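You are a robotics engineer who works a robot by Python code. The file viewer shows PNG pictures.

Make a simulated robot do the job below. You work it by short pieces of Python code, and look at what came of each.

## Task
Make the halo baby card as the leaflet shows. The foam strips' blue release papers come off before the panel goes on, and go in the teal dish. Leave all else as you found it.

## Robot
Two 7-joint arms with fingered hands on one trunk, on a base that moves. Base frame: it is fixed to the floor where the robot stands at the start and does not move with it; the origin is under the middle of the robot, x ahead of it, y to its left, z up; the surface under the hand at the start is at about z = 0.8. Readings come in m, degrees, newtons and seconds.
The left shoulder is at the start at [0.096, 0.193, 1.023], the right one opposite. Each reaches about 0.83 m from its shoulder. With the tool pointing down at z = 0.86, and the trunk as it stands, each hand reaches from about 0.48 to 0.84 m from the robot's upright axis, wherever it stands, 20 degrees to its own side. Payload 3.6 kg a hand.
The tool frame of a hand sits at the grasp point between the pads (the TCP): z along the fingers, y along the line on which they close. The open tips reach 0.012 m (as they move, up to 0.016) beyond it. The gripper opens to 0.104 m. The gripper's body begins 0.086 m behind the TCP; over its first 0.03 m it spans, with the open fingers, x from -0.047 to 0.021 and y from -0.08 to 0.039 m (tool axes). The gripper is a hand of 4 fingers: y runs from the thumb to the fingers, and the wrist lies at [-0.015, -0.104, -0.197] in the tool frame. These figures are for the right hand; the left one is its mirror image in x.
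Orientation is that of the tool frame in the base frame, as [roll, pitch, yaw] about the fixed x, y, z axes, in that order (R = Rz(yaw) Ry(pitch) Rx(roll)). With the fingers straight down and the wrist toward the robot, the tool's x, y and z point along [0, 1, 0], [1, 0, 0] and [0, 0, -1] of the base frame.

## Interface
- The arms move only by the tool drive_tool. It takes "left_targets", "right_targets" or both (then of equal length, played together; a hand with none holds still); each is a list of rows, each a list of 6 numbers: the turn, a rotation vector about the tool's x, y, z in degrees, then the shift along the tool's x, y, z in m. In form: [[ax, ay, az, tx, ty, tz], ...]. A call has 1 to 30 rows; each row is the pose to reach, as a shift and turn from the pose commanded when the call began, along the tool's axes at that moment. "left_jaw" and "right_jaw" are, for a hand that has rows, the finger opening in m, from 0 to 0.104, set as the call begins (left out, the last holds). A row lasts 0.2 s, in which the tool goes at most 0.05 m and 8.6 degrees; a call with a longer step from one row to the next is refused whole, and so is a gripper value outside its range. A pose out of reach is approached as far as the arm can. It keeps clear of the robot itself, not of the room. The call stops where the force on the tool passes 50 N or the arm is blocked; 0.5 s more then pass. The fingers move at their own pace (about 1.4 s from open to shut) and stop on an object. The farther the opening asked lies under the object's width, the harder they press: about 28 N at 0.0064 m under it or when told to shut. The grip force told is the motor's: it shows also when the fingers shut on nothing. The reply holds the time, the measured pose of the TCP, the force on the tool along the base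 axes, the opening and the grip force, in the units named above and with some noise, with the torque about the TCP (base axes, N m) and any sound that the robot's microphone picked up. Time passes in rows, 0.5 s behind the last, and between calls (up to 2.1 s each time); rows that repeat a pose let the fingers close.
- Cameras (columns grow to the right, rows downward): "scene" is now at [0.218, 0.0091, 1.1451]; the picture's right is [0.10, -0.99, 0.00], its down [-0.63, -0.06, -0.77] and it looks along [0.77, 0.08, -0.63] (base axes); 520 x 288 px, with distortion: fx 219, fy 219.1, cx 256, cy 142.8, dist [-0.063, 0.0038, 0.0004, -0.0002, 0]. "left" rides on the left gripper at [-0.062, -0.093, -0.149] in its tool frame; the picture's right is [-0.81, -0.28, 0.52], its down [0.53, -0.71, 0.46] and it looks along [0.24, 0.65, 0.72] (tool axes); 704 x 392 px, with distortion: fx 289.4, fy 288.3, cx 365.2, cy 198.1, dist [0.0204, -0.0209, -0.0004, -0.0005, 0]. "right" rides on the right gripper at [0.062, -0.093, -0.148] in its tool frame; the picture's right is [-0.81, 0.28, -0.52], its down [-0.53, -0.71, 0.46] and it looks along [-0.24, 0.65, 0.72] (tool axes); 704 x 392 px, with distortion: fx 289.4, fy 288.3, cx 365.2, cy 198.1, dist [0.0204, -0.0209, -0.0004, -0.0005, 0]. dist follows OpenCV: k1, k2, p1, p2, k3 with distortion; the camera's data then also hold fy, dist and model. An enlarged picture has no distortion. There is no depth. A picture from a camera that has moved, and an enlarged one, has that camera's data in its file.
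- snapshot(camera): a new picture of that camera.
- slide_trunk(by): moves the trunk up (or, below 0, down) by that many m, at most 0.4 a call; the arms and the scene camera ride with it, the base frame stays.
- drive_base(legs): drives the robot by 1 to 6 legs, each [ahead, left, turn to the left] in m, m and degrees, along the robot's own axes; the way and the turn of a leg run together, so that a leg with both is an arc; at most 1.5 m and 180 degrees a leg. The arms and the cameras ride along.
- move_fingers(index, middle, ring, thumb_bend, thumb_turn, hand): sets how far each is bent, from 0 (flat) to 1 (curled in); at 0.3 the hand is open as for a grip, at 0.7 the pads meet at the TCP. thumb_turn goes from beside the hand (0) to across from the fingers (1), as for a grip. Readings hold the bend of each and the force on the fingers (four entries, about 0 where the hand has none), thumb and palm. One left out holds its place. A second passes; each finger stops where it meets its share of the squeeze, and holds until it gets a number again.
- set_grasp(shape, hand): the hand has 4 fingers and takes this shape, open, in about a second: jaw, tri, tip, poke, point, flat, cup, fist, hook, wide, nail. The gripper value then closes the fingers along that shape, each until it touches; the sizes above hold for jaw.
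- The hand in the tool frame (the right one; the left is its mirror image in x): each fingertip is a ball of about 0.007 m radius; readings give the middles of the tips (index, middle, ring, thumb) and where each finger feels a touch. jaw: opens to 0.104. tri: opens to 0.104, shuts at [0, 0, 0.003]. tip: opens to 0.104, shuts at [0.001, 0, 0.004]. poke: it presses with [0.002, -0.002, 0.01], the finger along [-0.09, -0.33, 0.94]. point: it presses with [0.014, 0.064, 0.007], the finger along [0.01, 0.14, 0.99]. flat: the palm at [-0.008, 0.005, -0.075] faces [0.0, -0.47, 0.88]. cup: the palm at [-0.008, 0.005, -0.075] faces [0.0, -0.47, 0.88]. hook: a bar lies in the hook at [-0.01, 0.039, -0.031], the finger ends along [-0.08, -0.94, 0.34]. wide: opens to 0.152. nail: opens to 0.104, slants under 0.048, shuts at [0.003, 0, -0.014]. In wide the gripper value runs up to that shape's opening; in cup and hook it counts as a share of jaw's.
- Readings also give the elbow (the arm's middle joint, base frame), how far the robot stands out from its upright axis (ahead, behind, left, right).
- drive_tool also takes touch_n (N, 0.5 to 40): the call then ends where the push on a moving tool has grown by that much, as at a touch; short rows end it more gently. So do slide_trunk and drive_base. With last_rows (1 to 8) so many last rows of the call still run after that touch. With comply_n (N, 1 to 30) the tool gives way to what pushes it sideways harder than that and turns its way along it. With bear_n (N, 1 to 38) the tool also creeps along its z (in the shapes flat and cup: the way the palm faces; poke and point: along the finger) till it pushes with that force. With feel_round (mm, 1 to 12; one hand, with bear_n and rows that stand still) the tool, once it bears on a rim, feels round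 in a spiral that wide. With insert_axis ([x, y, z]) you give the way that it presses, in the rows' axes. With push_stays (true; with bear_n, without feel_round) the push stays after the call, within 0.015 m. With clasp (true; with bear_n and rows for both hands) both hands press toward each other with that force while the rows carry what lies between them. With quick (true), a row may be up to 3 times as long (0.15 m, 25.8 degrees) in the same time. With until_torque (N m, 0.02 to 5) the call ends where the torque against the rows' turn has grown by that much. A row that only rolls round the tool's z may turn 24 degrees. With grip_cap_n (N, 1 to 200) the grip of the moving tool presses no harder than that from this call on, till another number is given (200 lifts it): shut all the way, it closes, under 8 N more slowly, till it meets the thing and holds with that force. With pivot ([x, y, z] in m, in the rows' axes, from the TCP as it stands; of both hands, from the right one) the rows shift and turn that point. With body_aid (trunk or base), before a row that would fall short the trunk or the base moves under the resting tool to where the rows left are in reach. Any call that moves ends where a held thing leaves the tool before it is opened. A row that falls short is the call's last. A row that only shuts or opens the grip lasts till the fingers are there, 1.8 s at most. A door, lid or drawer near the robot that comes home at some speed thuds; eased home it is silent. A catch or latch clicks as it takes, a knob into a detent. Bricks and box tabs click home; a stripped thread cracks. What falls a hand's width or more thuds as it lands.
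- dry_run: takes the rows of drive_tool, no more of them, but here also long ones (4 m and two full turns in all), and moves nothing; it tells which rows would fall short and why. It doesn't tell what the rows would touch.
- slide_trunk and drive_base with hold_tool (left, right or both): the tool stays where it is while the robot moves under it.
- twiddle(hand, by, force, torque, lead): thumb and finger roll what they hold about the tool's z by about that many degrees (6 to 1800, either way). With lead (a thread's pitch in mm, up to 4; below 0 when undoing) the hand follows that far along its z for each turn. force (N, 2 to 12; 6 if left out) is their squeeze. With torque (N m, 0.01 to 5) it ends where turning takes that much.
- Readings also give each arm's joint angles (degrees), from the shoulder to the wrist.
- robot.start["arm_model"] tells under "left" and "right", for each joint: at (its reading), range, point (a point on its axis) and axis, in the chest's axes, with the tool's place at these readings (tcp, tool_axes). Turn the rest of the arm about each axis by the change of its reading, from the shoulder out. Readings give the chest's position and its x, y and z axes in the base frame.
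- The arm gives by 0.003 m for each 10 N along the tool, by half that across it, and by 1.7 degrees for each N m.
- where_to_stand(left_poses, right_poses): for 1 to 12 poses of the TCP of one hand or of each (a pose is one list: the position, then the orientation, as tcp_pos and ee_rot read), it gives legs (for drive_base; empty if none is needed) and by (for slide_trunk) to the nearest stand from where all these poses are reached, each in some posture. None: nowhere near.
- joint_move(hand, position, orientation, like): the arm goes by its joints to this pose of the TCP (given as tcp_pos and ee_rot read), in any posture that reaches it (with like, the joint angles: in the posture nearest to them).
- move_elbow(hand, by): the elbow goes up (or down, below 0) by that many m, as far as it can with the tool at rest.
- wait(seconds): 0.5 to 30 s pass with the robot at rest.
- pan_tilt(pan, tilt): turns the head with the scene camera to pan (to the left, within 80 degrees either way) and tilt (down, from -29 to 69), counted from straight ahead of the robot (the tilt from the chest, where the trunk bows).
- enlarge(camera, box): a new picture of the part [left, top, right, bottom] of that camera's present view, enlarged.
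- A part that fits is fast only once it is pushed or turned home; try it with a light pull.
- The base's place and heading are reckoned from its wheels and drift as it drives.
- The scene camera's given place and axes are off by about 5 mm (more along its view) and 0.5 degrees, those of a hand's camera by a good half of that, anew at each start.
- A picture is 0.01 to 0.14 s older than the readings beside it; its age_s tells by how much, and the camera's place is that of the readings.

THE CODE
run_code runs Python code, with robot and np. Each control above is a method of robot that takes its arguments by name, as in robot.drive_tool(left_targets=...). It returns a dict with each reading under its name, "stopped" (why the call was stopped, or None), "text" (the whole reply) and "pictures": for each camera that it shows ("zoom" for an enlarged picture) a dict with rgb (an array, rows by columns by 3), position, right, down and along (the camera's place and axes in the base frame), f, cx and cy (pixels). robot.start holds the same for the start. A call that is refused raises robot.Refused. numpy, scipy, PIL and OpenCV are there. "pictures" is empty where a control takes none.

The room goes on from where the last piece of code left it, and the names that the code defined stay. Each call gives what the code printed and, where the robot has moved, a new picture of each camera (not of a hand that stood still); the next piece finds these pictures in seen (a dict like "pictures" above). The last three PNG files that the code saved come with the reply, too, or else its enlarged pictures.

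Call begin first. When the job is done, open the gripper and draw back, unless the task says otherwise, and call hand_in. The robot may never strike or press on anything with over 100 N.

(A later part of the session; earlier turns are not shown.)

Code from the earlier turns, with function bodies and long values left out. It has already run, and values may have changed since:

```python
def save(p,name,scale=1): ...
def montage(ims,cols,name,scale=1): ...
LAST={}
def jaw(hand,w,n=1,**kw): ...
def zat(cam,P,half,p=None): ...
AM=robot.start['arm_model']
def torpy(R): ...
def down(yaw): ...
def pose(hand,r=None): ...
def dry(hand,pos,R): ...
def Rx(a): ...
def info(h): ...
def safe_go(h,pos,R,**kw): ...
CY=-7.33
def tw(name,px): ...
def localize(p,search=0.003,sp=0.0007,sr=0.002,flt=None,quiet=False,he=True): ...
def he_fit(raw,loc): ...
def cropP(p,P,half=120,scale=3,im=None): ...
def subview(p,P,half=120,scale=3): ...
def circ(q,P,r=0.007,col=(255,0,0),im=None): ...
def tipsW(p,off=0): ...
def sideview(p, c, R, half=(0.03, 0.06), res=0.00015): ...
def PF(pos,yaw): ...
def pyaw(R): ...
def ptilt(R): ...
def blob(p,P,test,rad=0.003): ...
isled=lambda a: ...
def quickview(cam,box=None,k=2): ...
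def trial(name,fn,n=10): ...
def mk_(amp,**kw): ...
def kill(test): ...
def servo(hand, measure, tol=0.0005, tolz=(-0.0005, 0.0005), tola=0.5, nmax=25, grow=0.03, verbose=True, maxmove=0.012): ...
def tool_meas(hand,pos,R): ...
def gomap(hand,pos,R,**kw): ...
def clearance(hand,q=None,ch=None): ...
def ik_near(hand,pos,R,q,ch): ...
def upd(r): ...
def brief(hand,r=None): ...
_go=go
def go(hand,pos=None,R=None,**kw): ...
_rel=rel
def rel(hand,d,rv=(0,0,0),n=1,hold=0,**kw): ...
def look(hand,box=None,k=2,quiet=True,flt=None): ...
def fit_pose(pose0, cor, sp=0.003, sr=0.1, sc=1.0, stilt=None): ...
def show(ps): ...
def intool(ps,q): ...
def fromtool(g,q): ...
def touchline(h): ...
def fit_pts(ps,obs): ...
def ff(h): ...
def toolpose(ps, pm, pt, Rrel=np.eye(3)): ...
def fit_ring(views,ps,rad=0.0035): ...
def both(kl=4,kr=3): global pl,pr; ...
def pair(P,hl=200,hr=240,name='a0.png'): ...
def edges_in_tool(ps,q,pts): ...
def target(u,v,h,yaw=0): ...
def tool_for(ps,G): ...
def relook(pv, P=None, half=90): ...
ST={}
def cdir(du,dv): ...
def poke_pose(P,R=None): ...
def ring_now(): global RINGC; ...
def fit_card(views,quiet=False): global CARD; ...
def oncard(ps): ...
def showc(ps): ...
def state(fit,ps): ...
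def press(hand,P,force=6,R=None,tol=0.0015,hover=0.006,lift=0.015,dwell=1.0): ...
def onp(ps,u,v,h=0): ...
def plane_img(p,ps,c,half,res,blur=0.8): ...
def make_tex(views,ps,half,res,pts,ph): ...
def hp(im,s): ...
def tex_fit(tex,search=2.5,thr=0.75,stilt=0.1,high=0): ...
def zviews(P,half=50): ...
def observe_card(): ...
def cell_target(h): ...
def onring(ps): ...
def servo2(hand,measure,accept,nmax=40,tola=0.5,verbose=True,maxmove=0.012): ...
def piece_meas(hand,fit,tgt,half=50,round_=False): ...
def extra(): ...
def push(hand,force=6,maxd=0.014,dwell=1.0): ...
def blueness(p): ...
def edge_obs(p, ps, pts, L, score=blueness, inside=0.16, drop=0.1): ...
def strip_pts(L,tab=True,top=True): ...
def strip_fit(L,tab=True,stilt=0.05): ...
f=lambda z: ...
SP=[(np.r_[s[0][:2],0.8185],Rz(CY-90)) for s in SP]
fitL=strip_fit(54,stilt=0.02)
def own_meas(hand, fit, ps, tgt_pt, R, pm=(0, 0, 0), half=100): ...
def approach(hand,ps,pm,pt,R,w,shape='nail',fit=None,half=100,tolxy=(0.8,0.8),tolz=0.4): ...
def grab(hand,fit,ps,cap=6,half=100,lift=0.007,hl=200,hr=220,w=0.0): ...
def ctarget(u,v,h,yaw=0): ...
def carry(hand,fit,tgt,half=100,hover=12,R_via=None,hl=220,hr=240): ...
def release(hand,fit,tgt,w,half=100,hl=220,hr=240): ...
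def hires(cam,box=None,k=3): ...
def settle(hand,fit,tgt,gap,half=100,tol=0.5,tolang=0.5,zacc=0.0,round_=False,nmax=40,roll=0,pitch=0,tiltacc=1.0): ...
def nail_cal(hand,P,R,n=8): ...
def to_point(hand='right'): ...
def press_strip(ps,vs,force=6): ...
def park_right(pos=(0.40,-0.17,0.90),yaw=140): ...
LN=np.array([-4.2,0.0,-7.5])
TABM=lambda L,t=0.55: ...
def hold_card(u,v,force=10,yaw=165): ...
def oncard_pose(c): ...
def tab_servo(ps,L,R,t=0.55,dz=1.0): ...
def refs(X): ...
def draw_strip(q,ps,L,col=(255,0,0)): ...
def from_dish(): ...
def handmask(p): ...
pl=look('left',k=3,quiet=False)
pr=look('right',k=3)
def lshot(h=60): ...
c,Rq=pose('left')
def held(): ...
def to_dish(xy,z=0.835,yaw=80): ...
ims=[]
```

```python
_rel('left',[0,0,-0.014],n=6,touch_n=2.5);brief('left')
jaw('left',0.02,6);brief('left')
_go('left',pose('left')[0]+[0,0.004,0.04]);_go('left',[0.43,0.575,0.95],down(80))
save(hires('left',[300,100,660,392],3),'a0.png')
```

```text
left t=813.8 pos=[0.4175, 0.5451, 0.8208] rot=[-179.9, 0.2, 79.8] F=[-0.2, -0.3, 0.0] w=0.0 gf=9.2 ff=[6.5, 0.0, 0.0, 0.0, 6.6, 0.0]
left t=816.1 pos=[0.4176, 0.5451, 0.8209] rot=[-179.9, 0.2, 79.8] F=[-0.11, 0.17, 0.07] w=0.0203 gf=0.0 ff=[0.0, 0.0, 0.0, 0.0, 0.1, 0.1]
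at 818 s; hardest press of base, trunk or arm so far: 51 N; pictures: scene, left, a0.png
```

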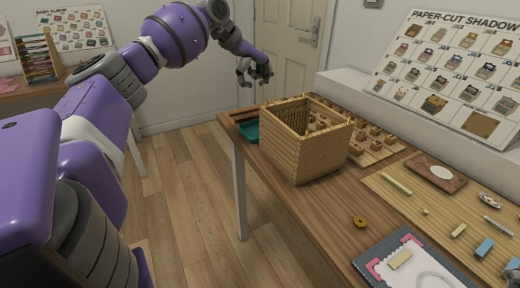

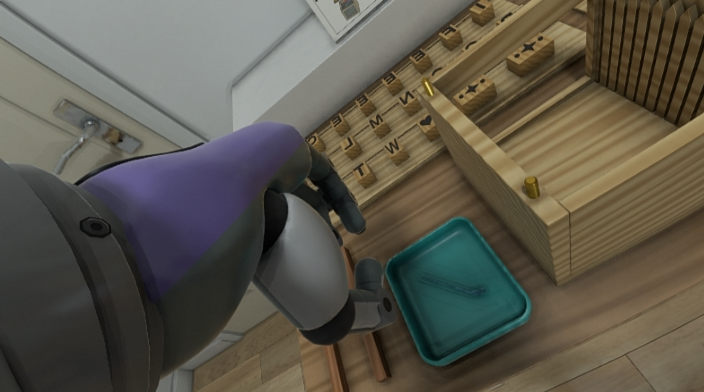

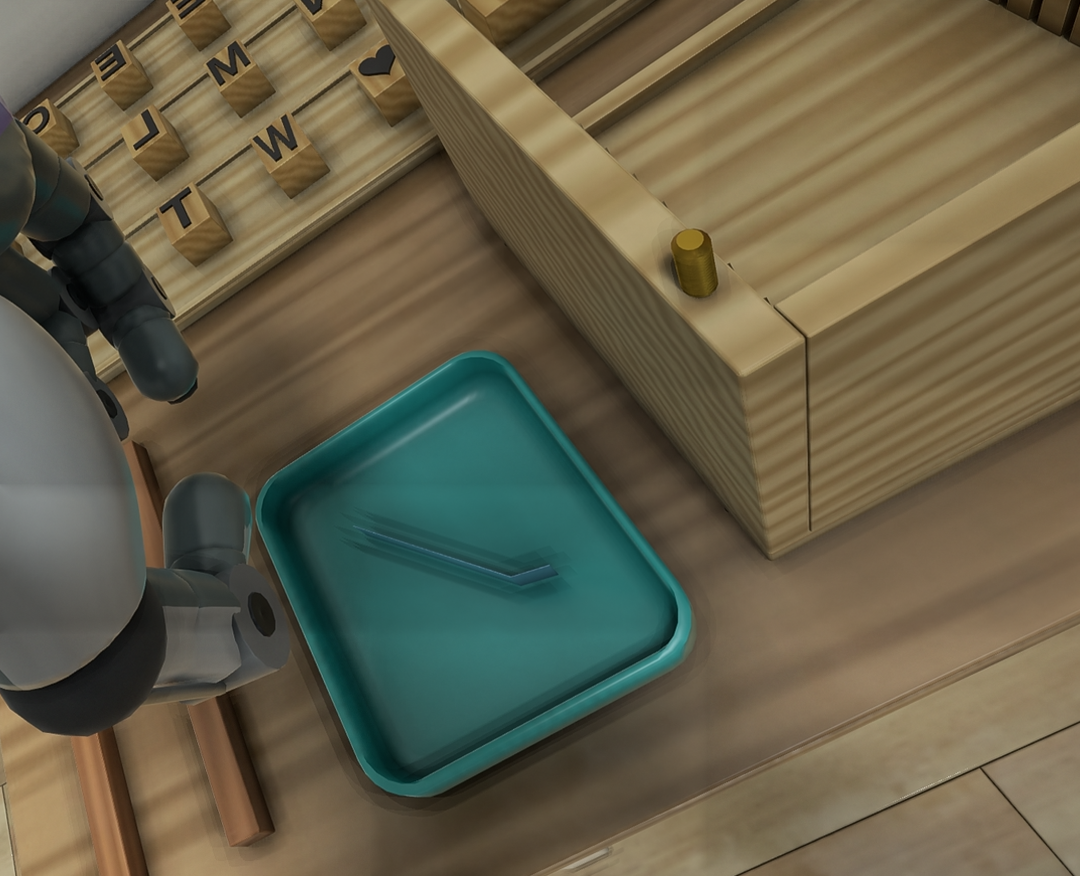

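```python
from_dish()
safe_go('left',[0.48,0.16,0.96],down(50));safe_go('left',[0.50,0.15,0.91],down(50));print(clearance('left'))
jaw('right',0.021,3,grip_cap_n=6)
Rs=down(172.7);PT=(3.5,-1.8,-7.6)
ps=SP[1];tp=ps[0]-Rs@np.array(PT)/1000
safe_go('right',tp+[0,-0.02,0.05],Rs);info('right')
both(3,3);ps,n,e=fitL(zviews(ps[0],90),ps);print(show(ps),n,e,show(SP[1]))
qs=[subview(p,ps[0],h,400/h) for p,h in ((pl,200),(pr,200))]
for q in qs: draw_strip(q,ps,54)
montage(qs,2,'a0.png')
```

```text
left t=819.3 pos=[0.4312, 0.5756, 1.0338] rot=[-180.0, -0.1, 79.9] F=[0.1, 0.6, 0.2] w=0.0203 gf=0.1 ff=[0.0, 0.0, 0.0, 0.0, 0.0, 0.0]
   err [0.0007 0.002  0.0038]
left t=821.5 pos=[0.4119, 0.3308, 1.0276] rot=[180.0, -0.4, 79.8] F=[-0.8, -0.6, 0.5] w=0.0203 gf=0.0 ff=[0.0, 0.0, 0.0, 0.0, 0.0, 0.0]
   err [ 0.0019  0.0008 -0.0024]
left t=825.6 pos=[0.5008, 0.1499, 0.9133] rot=[-179.7, 0.0, 50.0] F=[0.2, 0.4, -0.6] w=0.0203 gf=0.0 ff=[0.1, 0.1, 0.1, 0.1, 0.0, 0.1]
   err [ 0.0008 -0.0001  0.0033]
0.052980384326717755
right t=828.7 pos=[0.5337, -0.0327, 0.8594] rot=[-180.0, -0.3, 172.5] F=[-0.3, -0.6, 0.1] w=0.0205 gf=0.2 ff=[0.0, 0.0, 0.0, 0.0, 0.0, 0.1]
   err [-0.0026 -0.0016 -0.0015]
right [122.0, 25.1, -80.8, 65.1, 110.1, -69.0, -46.5] elbow [0.2967, -0.2983, 1.0314] chest [-0.0138, -0.0004, 1.0569]
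pos [ 0.5329 -0.0125  0.8184] card [ 14.78 156.04] z-card 7.18 yaw-card 0.11 tilt [-0.4 -0.2] 132 0.5626245128434324 pos [ 0.5326 -0.0125  0.8185] card [ 14.75 155.8 ] z-card 7.30 yaw-card 0.00 tilt [-0.  0.]
at 829 s; hardest press of base, trunk or arm so far: 51 N; pictures: scene, right, left, a0.png
```

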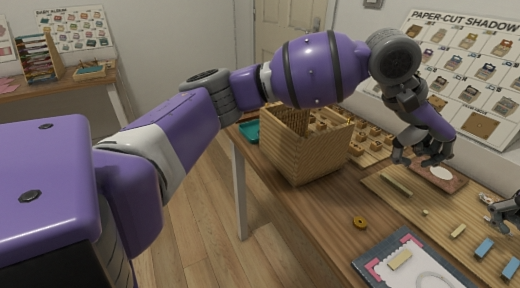

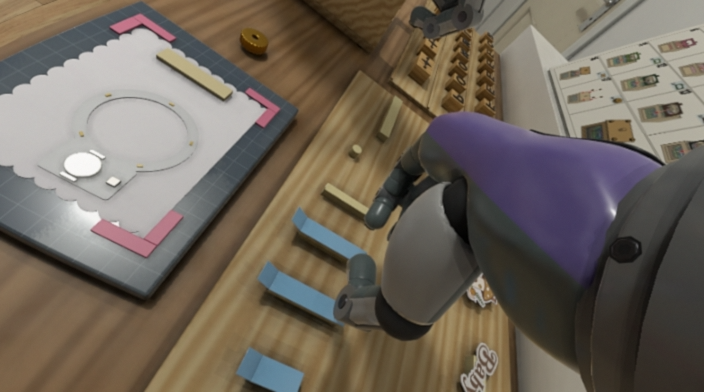

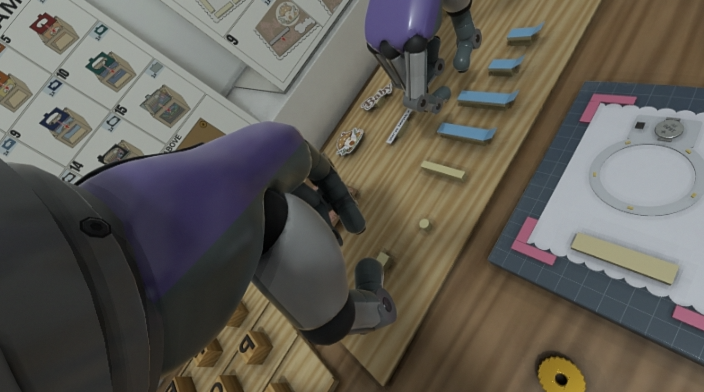

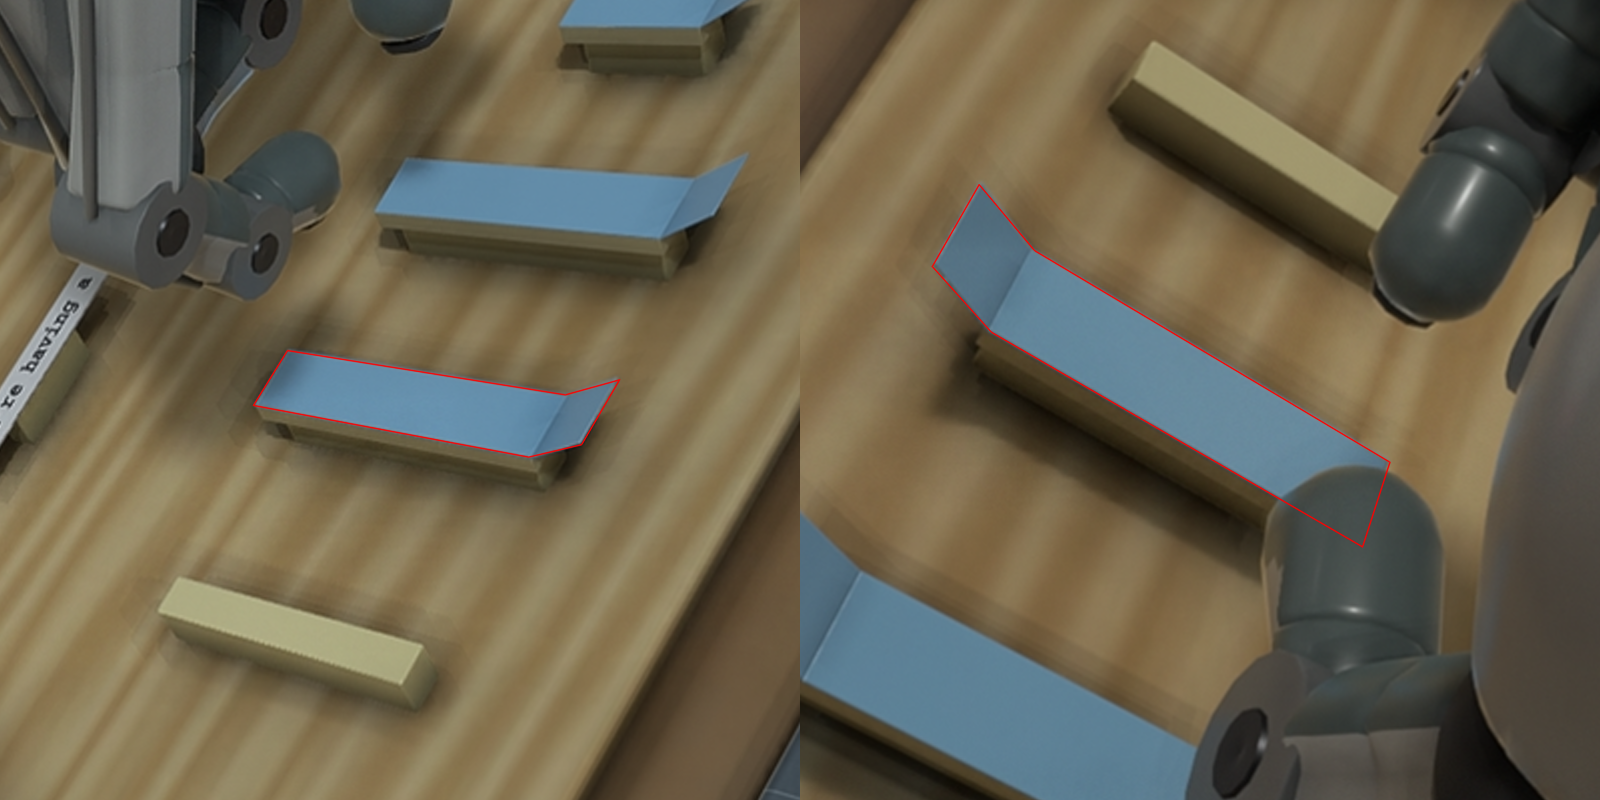

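```python
ps=SP[1]
ok=approach('right',ps,(0,0,0),PT,Rs,0.021,fit=fitL,half=110);print(ok)
both(3,3);pair(ps[0],200,220);brief('right');touchline('right')
p2,n,e=fitL(zviews(ps[0],100),ps);print(show(p2),n,e,(intool(p2,pr)[0]*1000).round(2))
```

```text
right t=830.8 pos=[0.5344, -0.0126, 0.83] rot=[179.7, 0.1, 172.6] F=[-0.7, 0.5, -0.6] w=0.0205 gf=0.2 ff=[0.0, 0.0, 0.1, 0.0, 0.0, 0.0]
   err [-0.0019 -0.0015  0.0031]
right [118.8, 23.0, -80.8, 65.0, 107.4, -65.8, -46.2] elbow [0.303, -0.2894, 1.0163] chest [-0.0135, -0.0005, 1.0569]
   0 [-0.92 -0.    0.9 ] [-0.14  0.11 -0.16] [0.  0.1] 0.9
   1 [-0.01 -0.5  -0.22] [-0.13  0.1  -0.13] [0. 0.] -0.1
servo ok after 1 [-0.01 -0.5  -0.22] [-0.13  0.1  -0.13]
True
right t=833.3 pos=[0.5382, -0.0109, 0.8106] rot=[-179.8, -0.1, 172.5] F=[-0.4, -0.1, -0.1] w=0.0205 gf=0.1 ff=[0.0, 0.1, 0.1, 0.0, 0.0, 0.1]
['right_fingertips: [[0.0036, 0.018, -0.0129], [-0.0097, -0.0036, -0.0469], [-0.025, -0.0072, -0.0544], [0.0019, -0.0184, -0.0153]]']
pos [ 0.533  -0.0125  0.8185] card [ 14.75 156.17] z-card 7.28 yaw-card 0.19 tilt [-0.3  0. ] 114 0.6010761351269558 [ 4.12 -1.76 -7.8 ]
at 833 s; hardest press of base, trunk or arm so far: 51 N; pictures: scene, right, a0.png
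```

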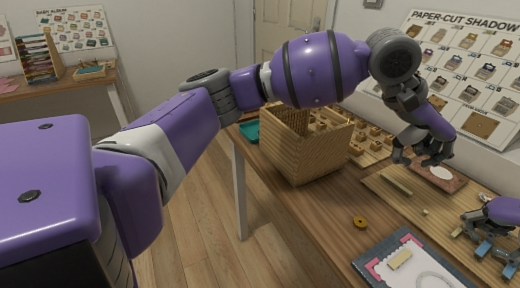

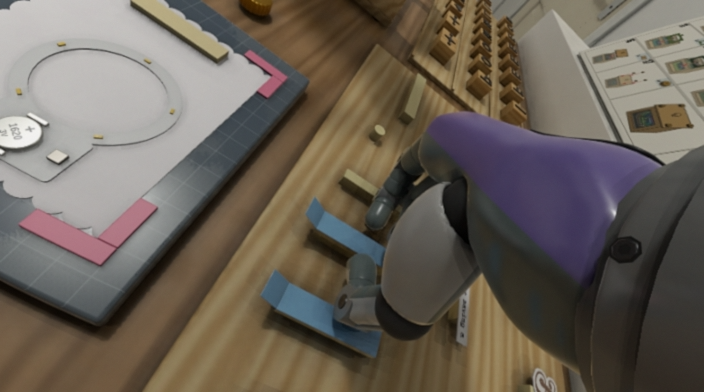

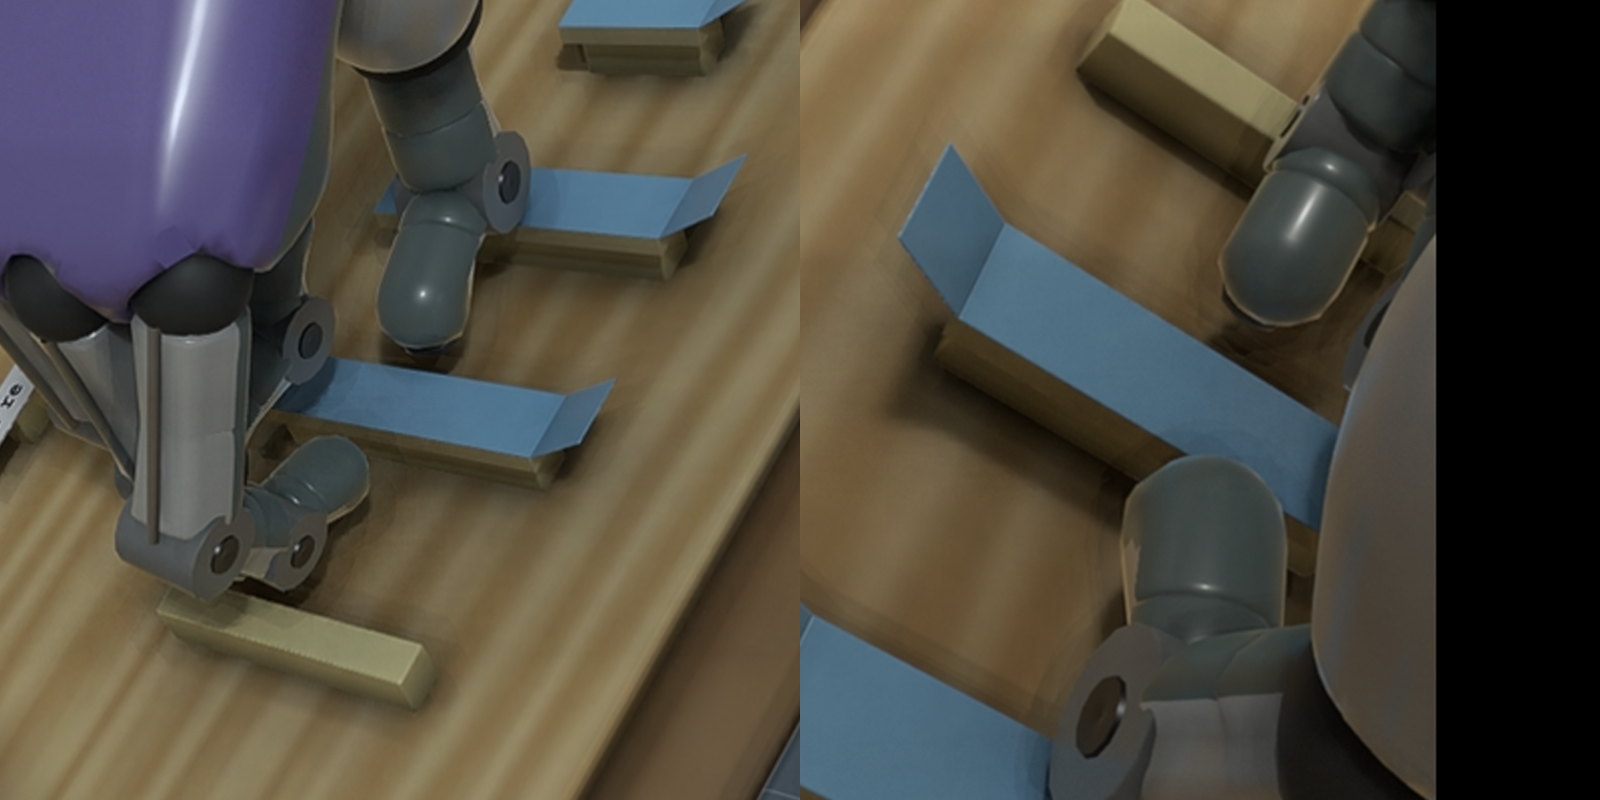

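```python
kill(lambda X: abs(SP[1][1][:,0]@(X-SP[1][0]))<0.012 and abs(SP[1][1][:,1]@(X-SP[1][0]))<0.045)
ps,G=grab('right',fitL,SP[1],cap=6,half=110)
```

```text
dropped 7 map points
right t=836.9 pos=[0.5384, -0.0109, 0.8111] rot=[-179.8, -0.1, 172.5] F=[0.73, 0.39, 1.05] w=0.0072 gf=6.4 ff=[6.5, 0.0, 0.0, 0.1, 6.2, 0.0]
['right_fingertips: [[0.0044, 0.0104, -0.0126], [-0.009, -0.0028, -0.0577], [-0.0248, -0.0054, -0.0647], [0.0026, -0.0132, -0.0156]]', 'right_touch: [[0.0003, 0.0051, -0.0078], -, -, [-0.001, -0.0076, -0.0075]]']
pos [ 0.5329 -0.0126  0.8185] card [ 14.86 156.12] z-card 7.25 yaw-card 0.17 tilt [-0.5 -0.3] 101 0.55 in tool [ 4.4 -1.9 -7.2]
right t=837.8 pos=[0.5395, -0.0107, 0.8179] rot=[-179.8, -0.1, 172.5] F=[0.03, 0.03, -0.15] w=0.0071 gf=6.5 ff=[6.0, 0.1, 0.1, 0.0, 5.7, 0.1]
['right_fingertips: [[0.0044, 0.0104, -0.0126], [-0.009, -0.0028, -0.0577], [-0.0248, -0.0054, -0.0647], [0.0026, -0.0132, -0.0156]]', 'right_touch: [[0.0, 0.0054, -0.0081], -, -, [-0.0007, -0.0077, -0.0079]]']
pos [ 0.5335 -0.0122  0.8251] card [ 14.38 156.61] z-card 13.91 yaw-card 0.91 tilt [-1.5  0.9] 104 0.47 in tool [ 4.4 -2.  -6.9]
at 838 s; hardest press of base, trunk or arm so far: 51 N; pictures: scene, right, a0.png
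```

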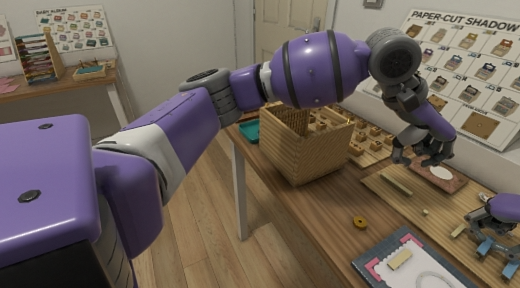

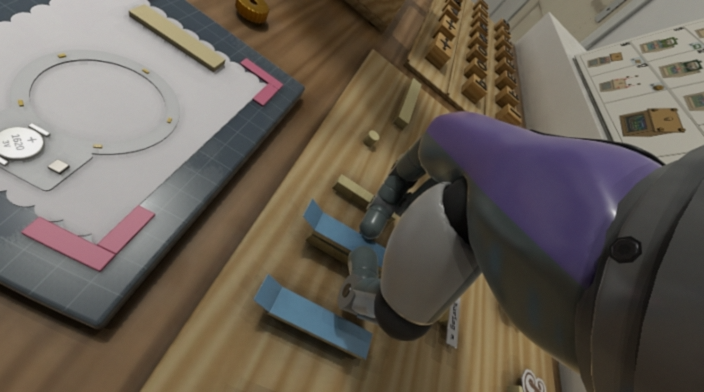

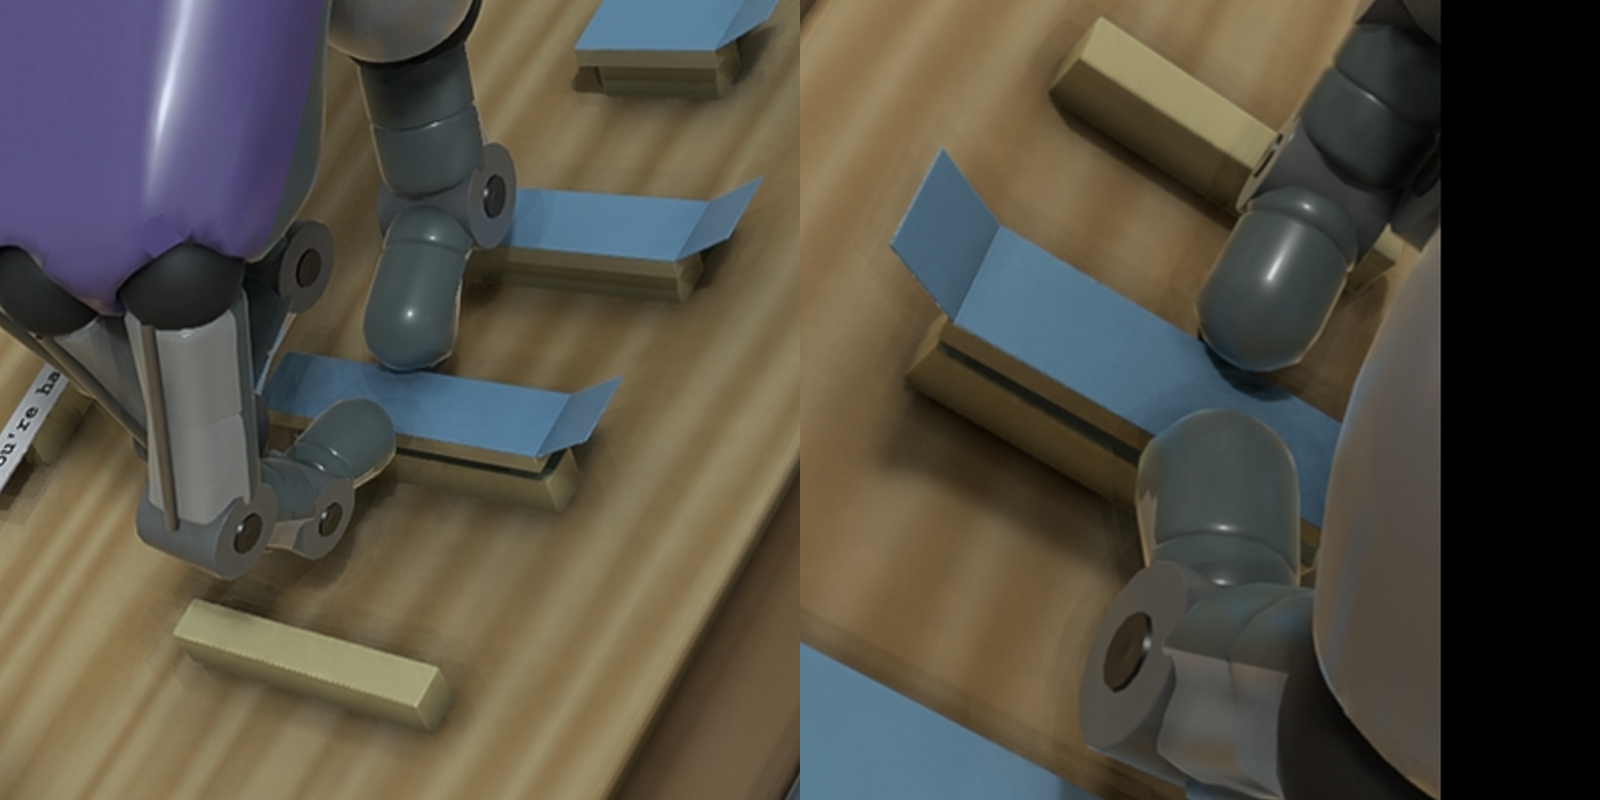

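```python
T=(30,-40.7,4.0,-90)
rel('right',[0,0,0.04],n=5)
observe_card()
for h in (40,0):
    tp,R=tool_for(ctarget(T[0],T[1],T[2]+h,T[3]),ST['G']);print(tp,torpy(R));print(dry('right',tp,R))
print([ (np.round(r)) for r in AM['right']['range']])
```

```text
left t=840.5 pos=[0.4197, 0.1594, 0.9368] rot=[-179.9, -0.1, 39.9] F=[0.0, 0.3, -0.7] w=0.0203 gf=0.1 ff=[0.0, 0.1, 0.0, 0.1, 0.0, 0.1]
   err [-0.0003 -0.0006 -0.0032]
left clearance 0.043
[ 0.3374 -0.0075  0.8478] [-178.3767   -1.0084   81.7369]
every row is in reach
right fingertips at the last pose, as now bent (base frame): [[0.348, -0.005, 0.861], [0.334, -0.017, 0.906], [0.33, -0.033, 0.913], [0.325, -0.003, 0.864]]
[ 0.3374 -0.0075  0.8078] [-178.3767   -1.0084   81.7369]
every row is in reach
right fingertips at the last pose, as now bent (base frame): [[0.348, -0.005, 0.821], [0.334, -0.017, 0.866], [0.33, -0.033, 0.873], [0.325, -0.003, 0.824]]
[array([-66., 170.]), array([-23., 147.]), array([-147.,  147.]), array([  2., 144.]), array([-164.,  164.]), array([-115.,  115.]), array([-172.,  172.])]
at 841 s; hardest press of base, trunk or arm so far: 51 N; pictures: scene, right, left
```

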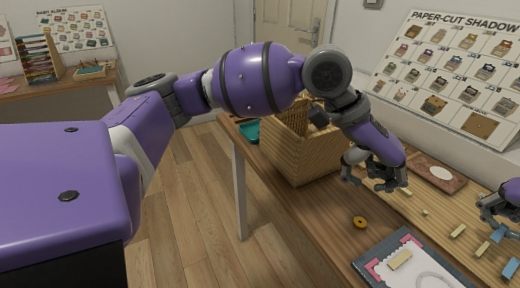

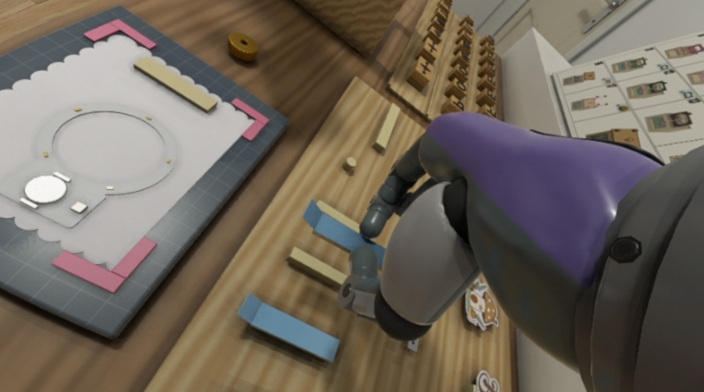

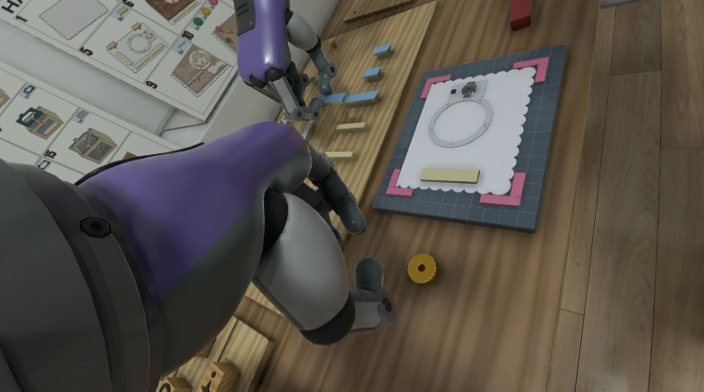

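```python
carry('right',fitL,T,half=100);brief('right')
```

```text
right [128.4, 23.8, -98.6, 132.3, 55.0, -98.4, 116.5] elbow [0.3027, -0.2913, 1.0565] chest [-0.0134, -0.0014, 1.0577]
card pos [0.3804 0.0216 0.8111] card [0.39 0.48] z-card -0.07 yaw-card 0.04 tilt [-0. -0.] 36 0.12
on card [ 30.72 -40.58  14.39] yaw -88.97 tilt [-1.   3.2] 107 0.23 in tool [ 4.6 -2.4 -6.6]
right t=846.1 pos=[0.3384, -0.0089, 0.8195] rot=[-178.5, -0.8, 81.9] F=[0.5, -0.4, -0.2] w=0.0072 gf=6.5 ff=[5.6, 0.0, 0.0, 0.1, 5.4, 0.1]
at 846 s; hardest press of base, trunk or arm so far: 51 N; pictures: scene, right, a0.png
```

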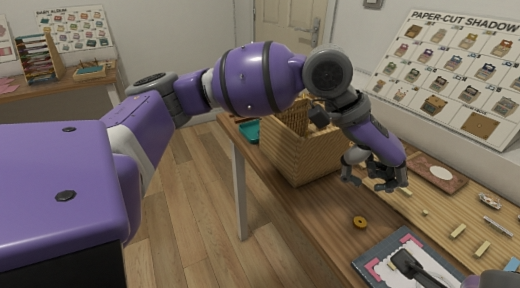

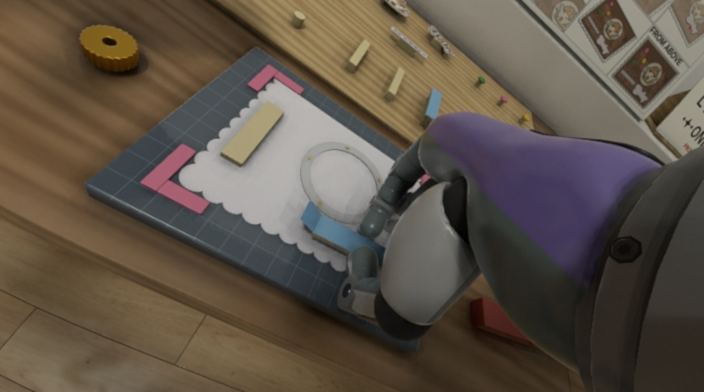

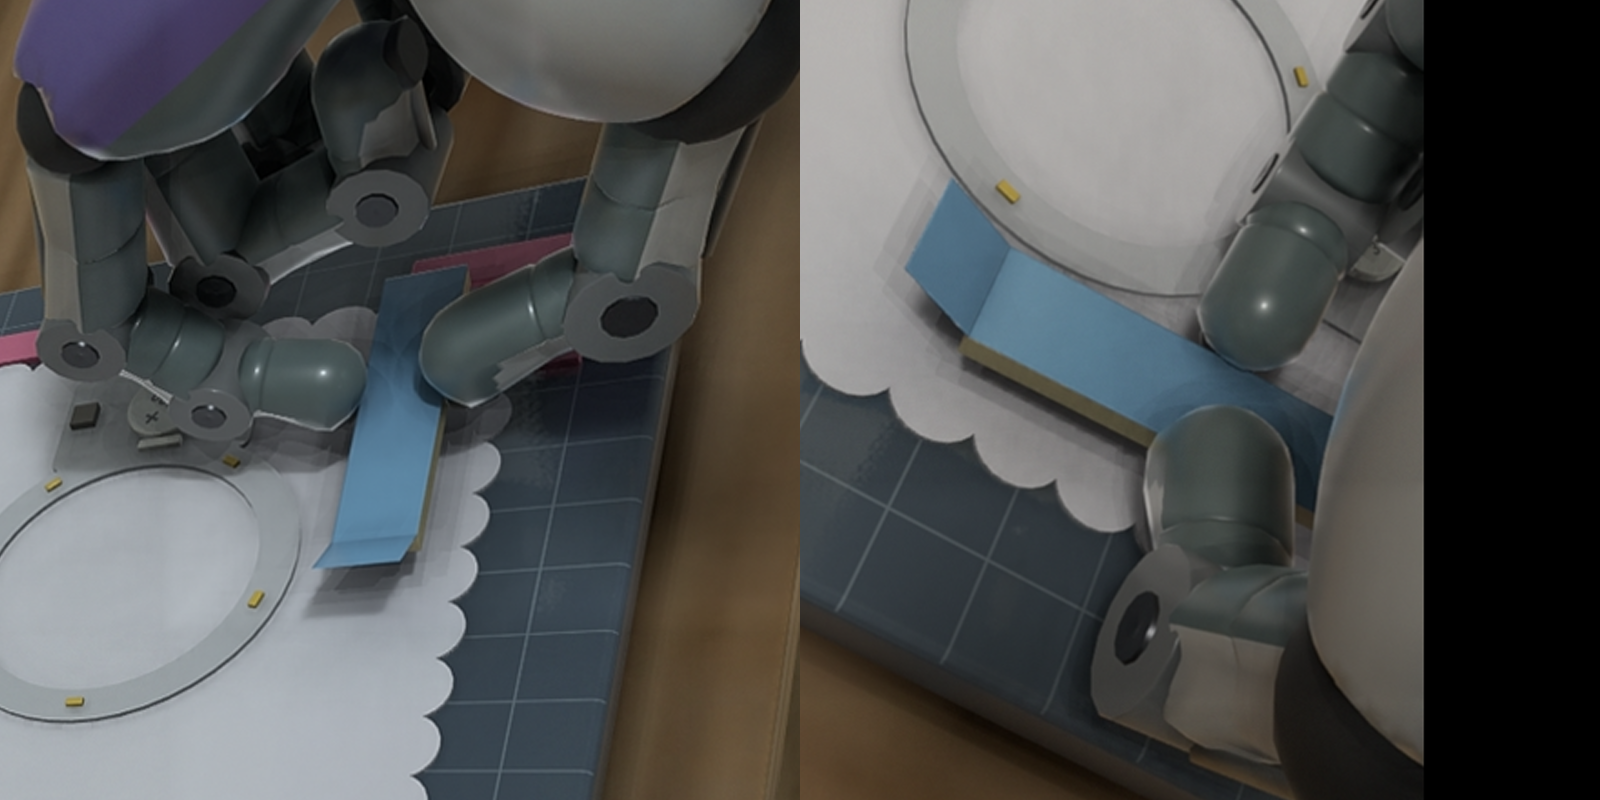

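```python
ok=settle('right',fitL,T,gap=1.6,half=100,tol=0.5,zacc=0.2,nmax=25);print(showc(ST['ps']),(ST['G'][0]*1000).round(1))
if ok:
    S2=release('right',fitL,T,0.018)
else:
    both(3,3);pair(ST['ps'][0],220,240)
```

```text
0 [ 0.93 -0.51  3.11] [-2.46  2.39 -0.37] [5.6 5.3] 0.6
   1 [ 1.16 -1.63  0.04] [-1.79 -3.38  4.08] [5.  5.1] 0.2
   2 [ 0.36 -0.76  0.29] [-0.81 -1.54  0.19] [5.1 5. ] -0.4
   3 [-0.25  0.72  0.51] [-0.3  -0.74  0.12] [5.1 5. ] 0.2
   4 [1.19 0.24 0.6 ] [ 0.04 -0.2  -0.37] [5.1 5.1] -0.6
   5 [-0.37  0.77  0.2 ] [-0.23 -0.08  0.16] [5.1 5. ] 0.3
   6 [0.41 0.31 0.24] [-0.24 -0.07  0.16] [5.1 5. ] -0.5
servo ok after 6 [0.41 0.31 0.24] [-0.24 -0.07  0.16]
on card [ 30.41 -40.39   5.84] yaw -89.84 tilt [-0.1  0.4] [ 4.5 -2.2 -4.8]
before on card [ 30.41 -40.39   5.84] yaw -89.84 tilt [-0.1  0.4]
right t=854.0 pos=[0.3375, -0.0059, 0.8109] rot=[-178.3, -13.8, 82.1] F=[-0.22, 0.1, 0.04] w=0.0189 gf=0.0 ff=[0.0, 0.0, 0.0, 0.1, 0.0, 0.0]
card pos [0.3804 0.0216 0.8111] card [0.39 0.48] z-card -0.10 yaw-card 0.04 tilt [-0.1  0. ] 35 0.15
after on card [ 30.78 -40.92   3.97] yaw -87.60 tilt [-1.3 -0.3] 115 0.11
at 854 s; hardest press of base, trunk or arm so far: 51 N; pictures: scene, right, a0.png
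```

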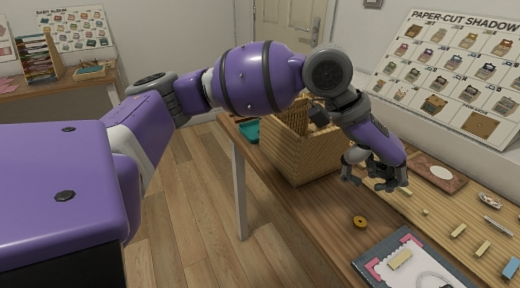

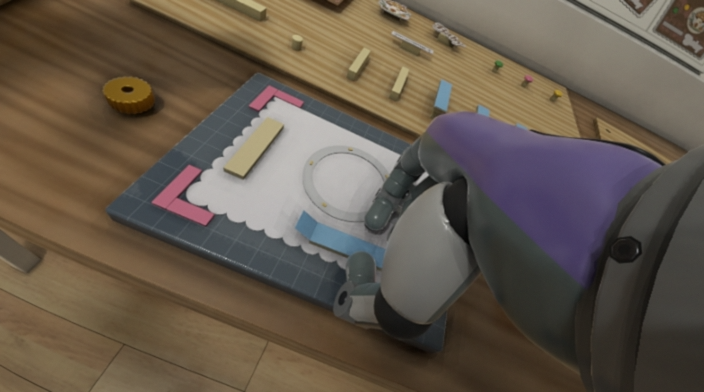

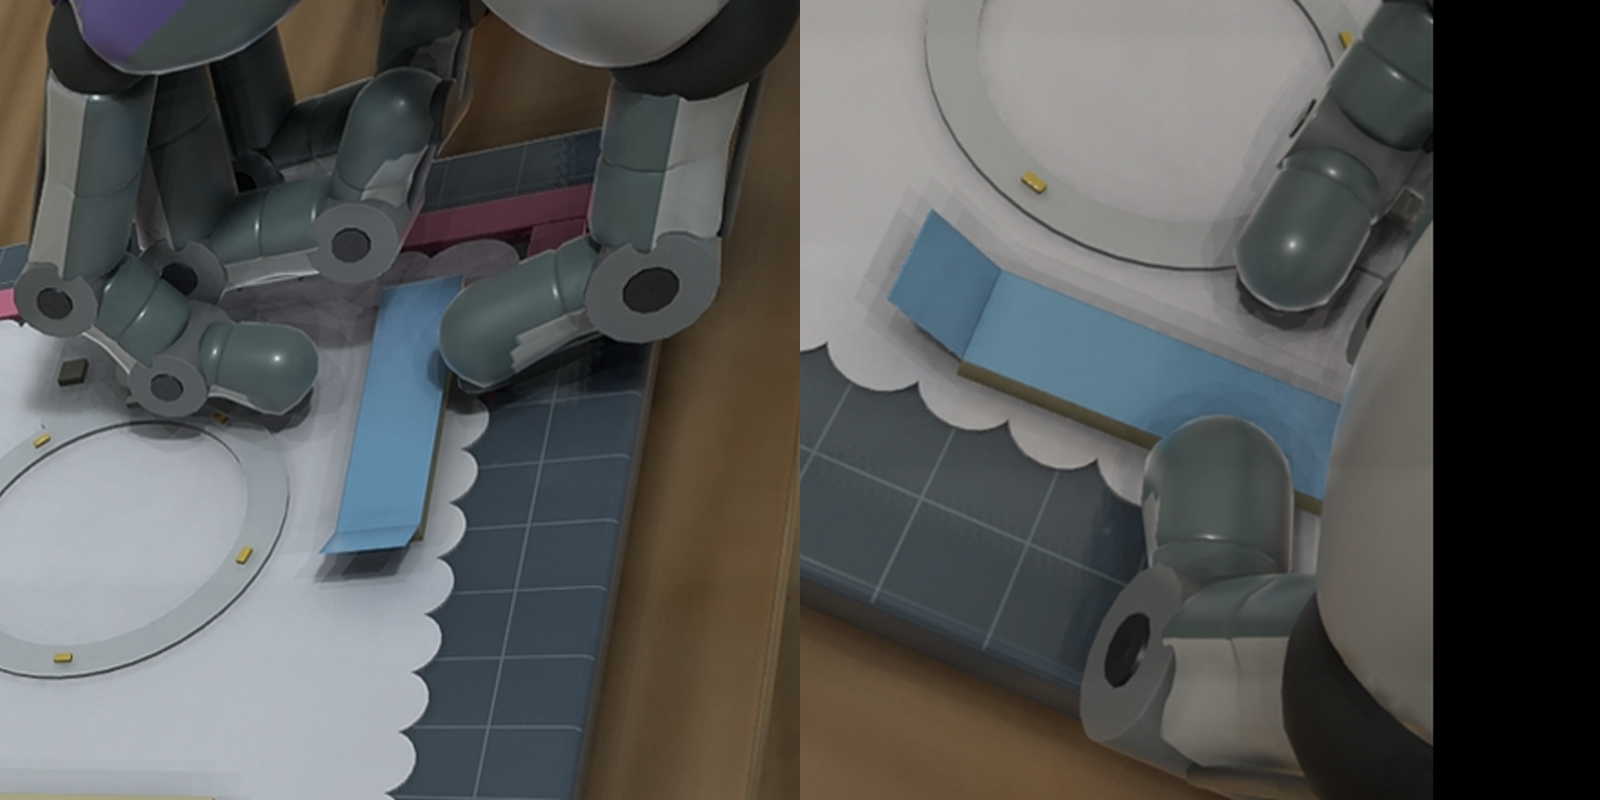

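```python
jaw('right',0.024,3)
rel('right',[0,0,0.045],n=6)
safe_go('right',[0.37,-0.06,0.87],down(150))
press_strip(S2,[0,18,-14],force=6)
park_right((0.385,-0.075,0.865),150)
both(3,3);fit_card([pl,pr]);S2,n,e=fitL(zviews(S2[0],80),S2);print(showc(S2),n,e);pair(S2[0],220,240)
```

```text
servo ok after 0 [-0.87 -0.42 -0.69] [-0.31 -0.01  0.34]
  pressed [-0.55, -0.2, 5.41] [5.6 0.1] ['[[0.015, 0.0651, 0.0052], -, -, -]'] []
servo ok after 0 [ 1.17 -0.32  0.02] [ 0.01 -0.03  0.43]
  pressed [0.59, -0.15, 4.47] [4.5 0. ] ['[[0.0163, 0.066, 0.0049], -, -, -]'] []
servo ok after 0 [-0.71  0.41 -0.15] [-0.29 -0.13  0.32]
  pressed [-0.24, -1.34, 5.97] [6. 0.] ['[[0.0137, 0.0649, 0.0043], -, -, -]'] []
card pos [0.3803 0.0225 0.8112] card [-0.49  0.23] z-card -0.02 yaw-card -0.01 tilt [-0.   0.1] 51 0.12
on card [ 30.35 -41.03   4.27] yaw -87.70 tilt [-1.8 -0.4] 134 0.43250129512069685
at 890 s; hardest press of base, trunk or arm so far: 51 N; pictures: scene, right, a0.png
```

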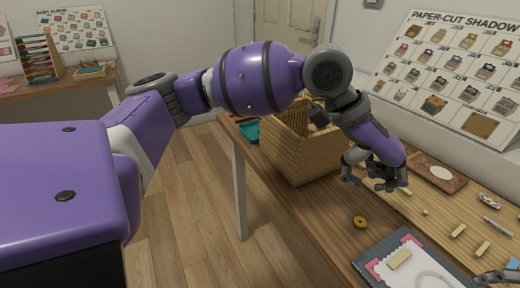

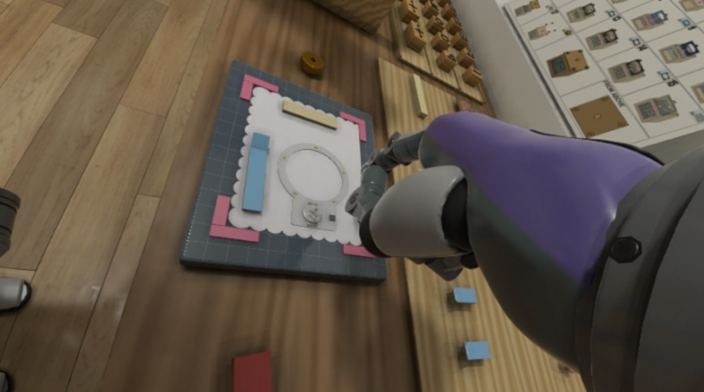

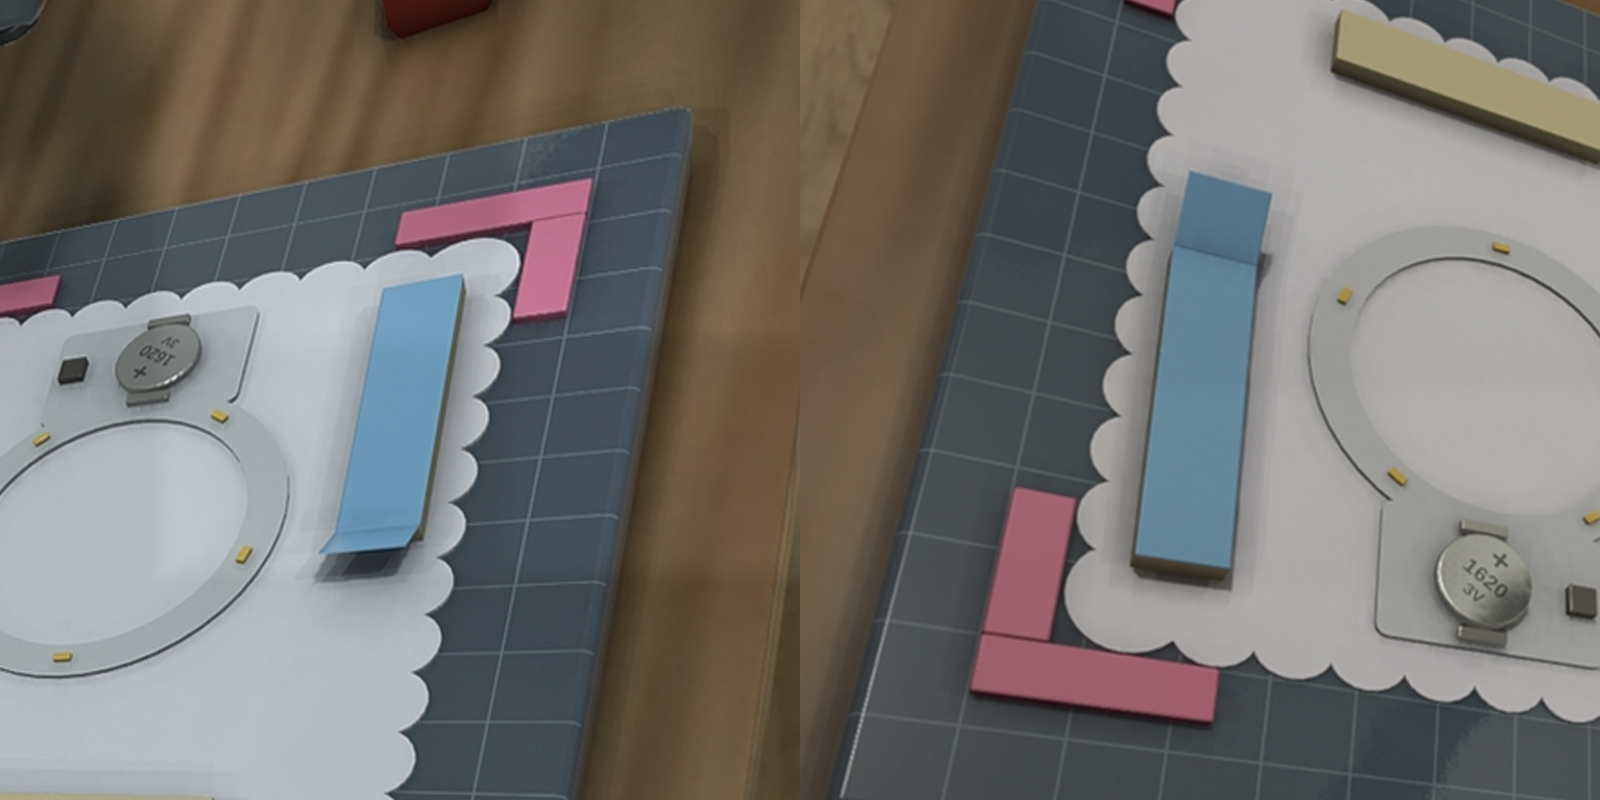

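```python
C2=oncard(S2);C2=(np.r_[C2[0][:2],4.05],C2[1])
f=hold_card(27,8,force=6)
pl=look('left',k=3);fit_card([pl]);S2=oncard_pose(C2);print(showc(S2))
jaw('left',0.016,3,grip_cap_n=3)
Rl=down(CY+90+2.3)@Rx(6)
tp=onp(S2,*TABM(54,0.7))-Rl@((LN+[0,0,-5.6])/1000)
print(dry('left',tp+[0,0.03,0.05],Rl));print(dry('left',tp,Rl))
```

```text
pressed [-0.04, -0.26, 4.32] [4.5 0. ] ['[[0.0156, 0.0649, 0.0056], -, -, -]'] []
card pos [0.3802 0.0226 0.8111] card [-0.56  0.2 ] z-card -0.07 yaw-card -0.00 tilt [0. 0.] 26 0.11
on card [ 30.35 -41.03   4.05] yaw -87.70 tilt [-0.  0.]
every row is in reach
left fingertips at the last pose, as now bent (base frame): [[0.355, 0.062, 0.869], [0.34, 0.076, 0.904], [0.339, 0.092, 0.913], [0.323, 0.065, 0.874]]
every row is in reach
left fingertips at the last pose, as now bent (base frame): [[0.355, 0.032, 0.819], [0.34, 0.046, 0.854], [0.339, 0.062, 0.863], [0.323, 0.035, 0.824]]
at 899 s; hardest press of base, trunk or arm so far: 51 N; pictures: scene, right, left, 4075_zoom.png, 4076_zoom.png, 4077_zoom.png
```

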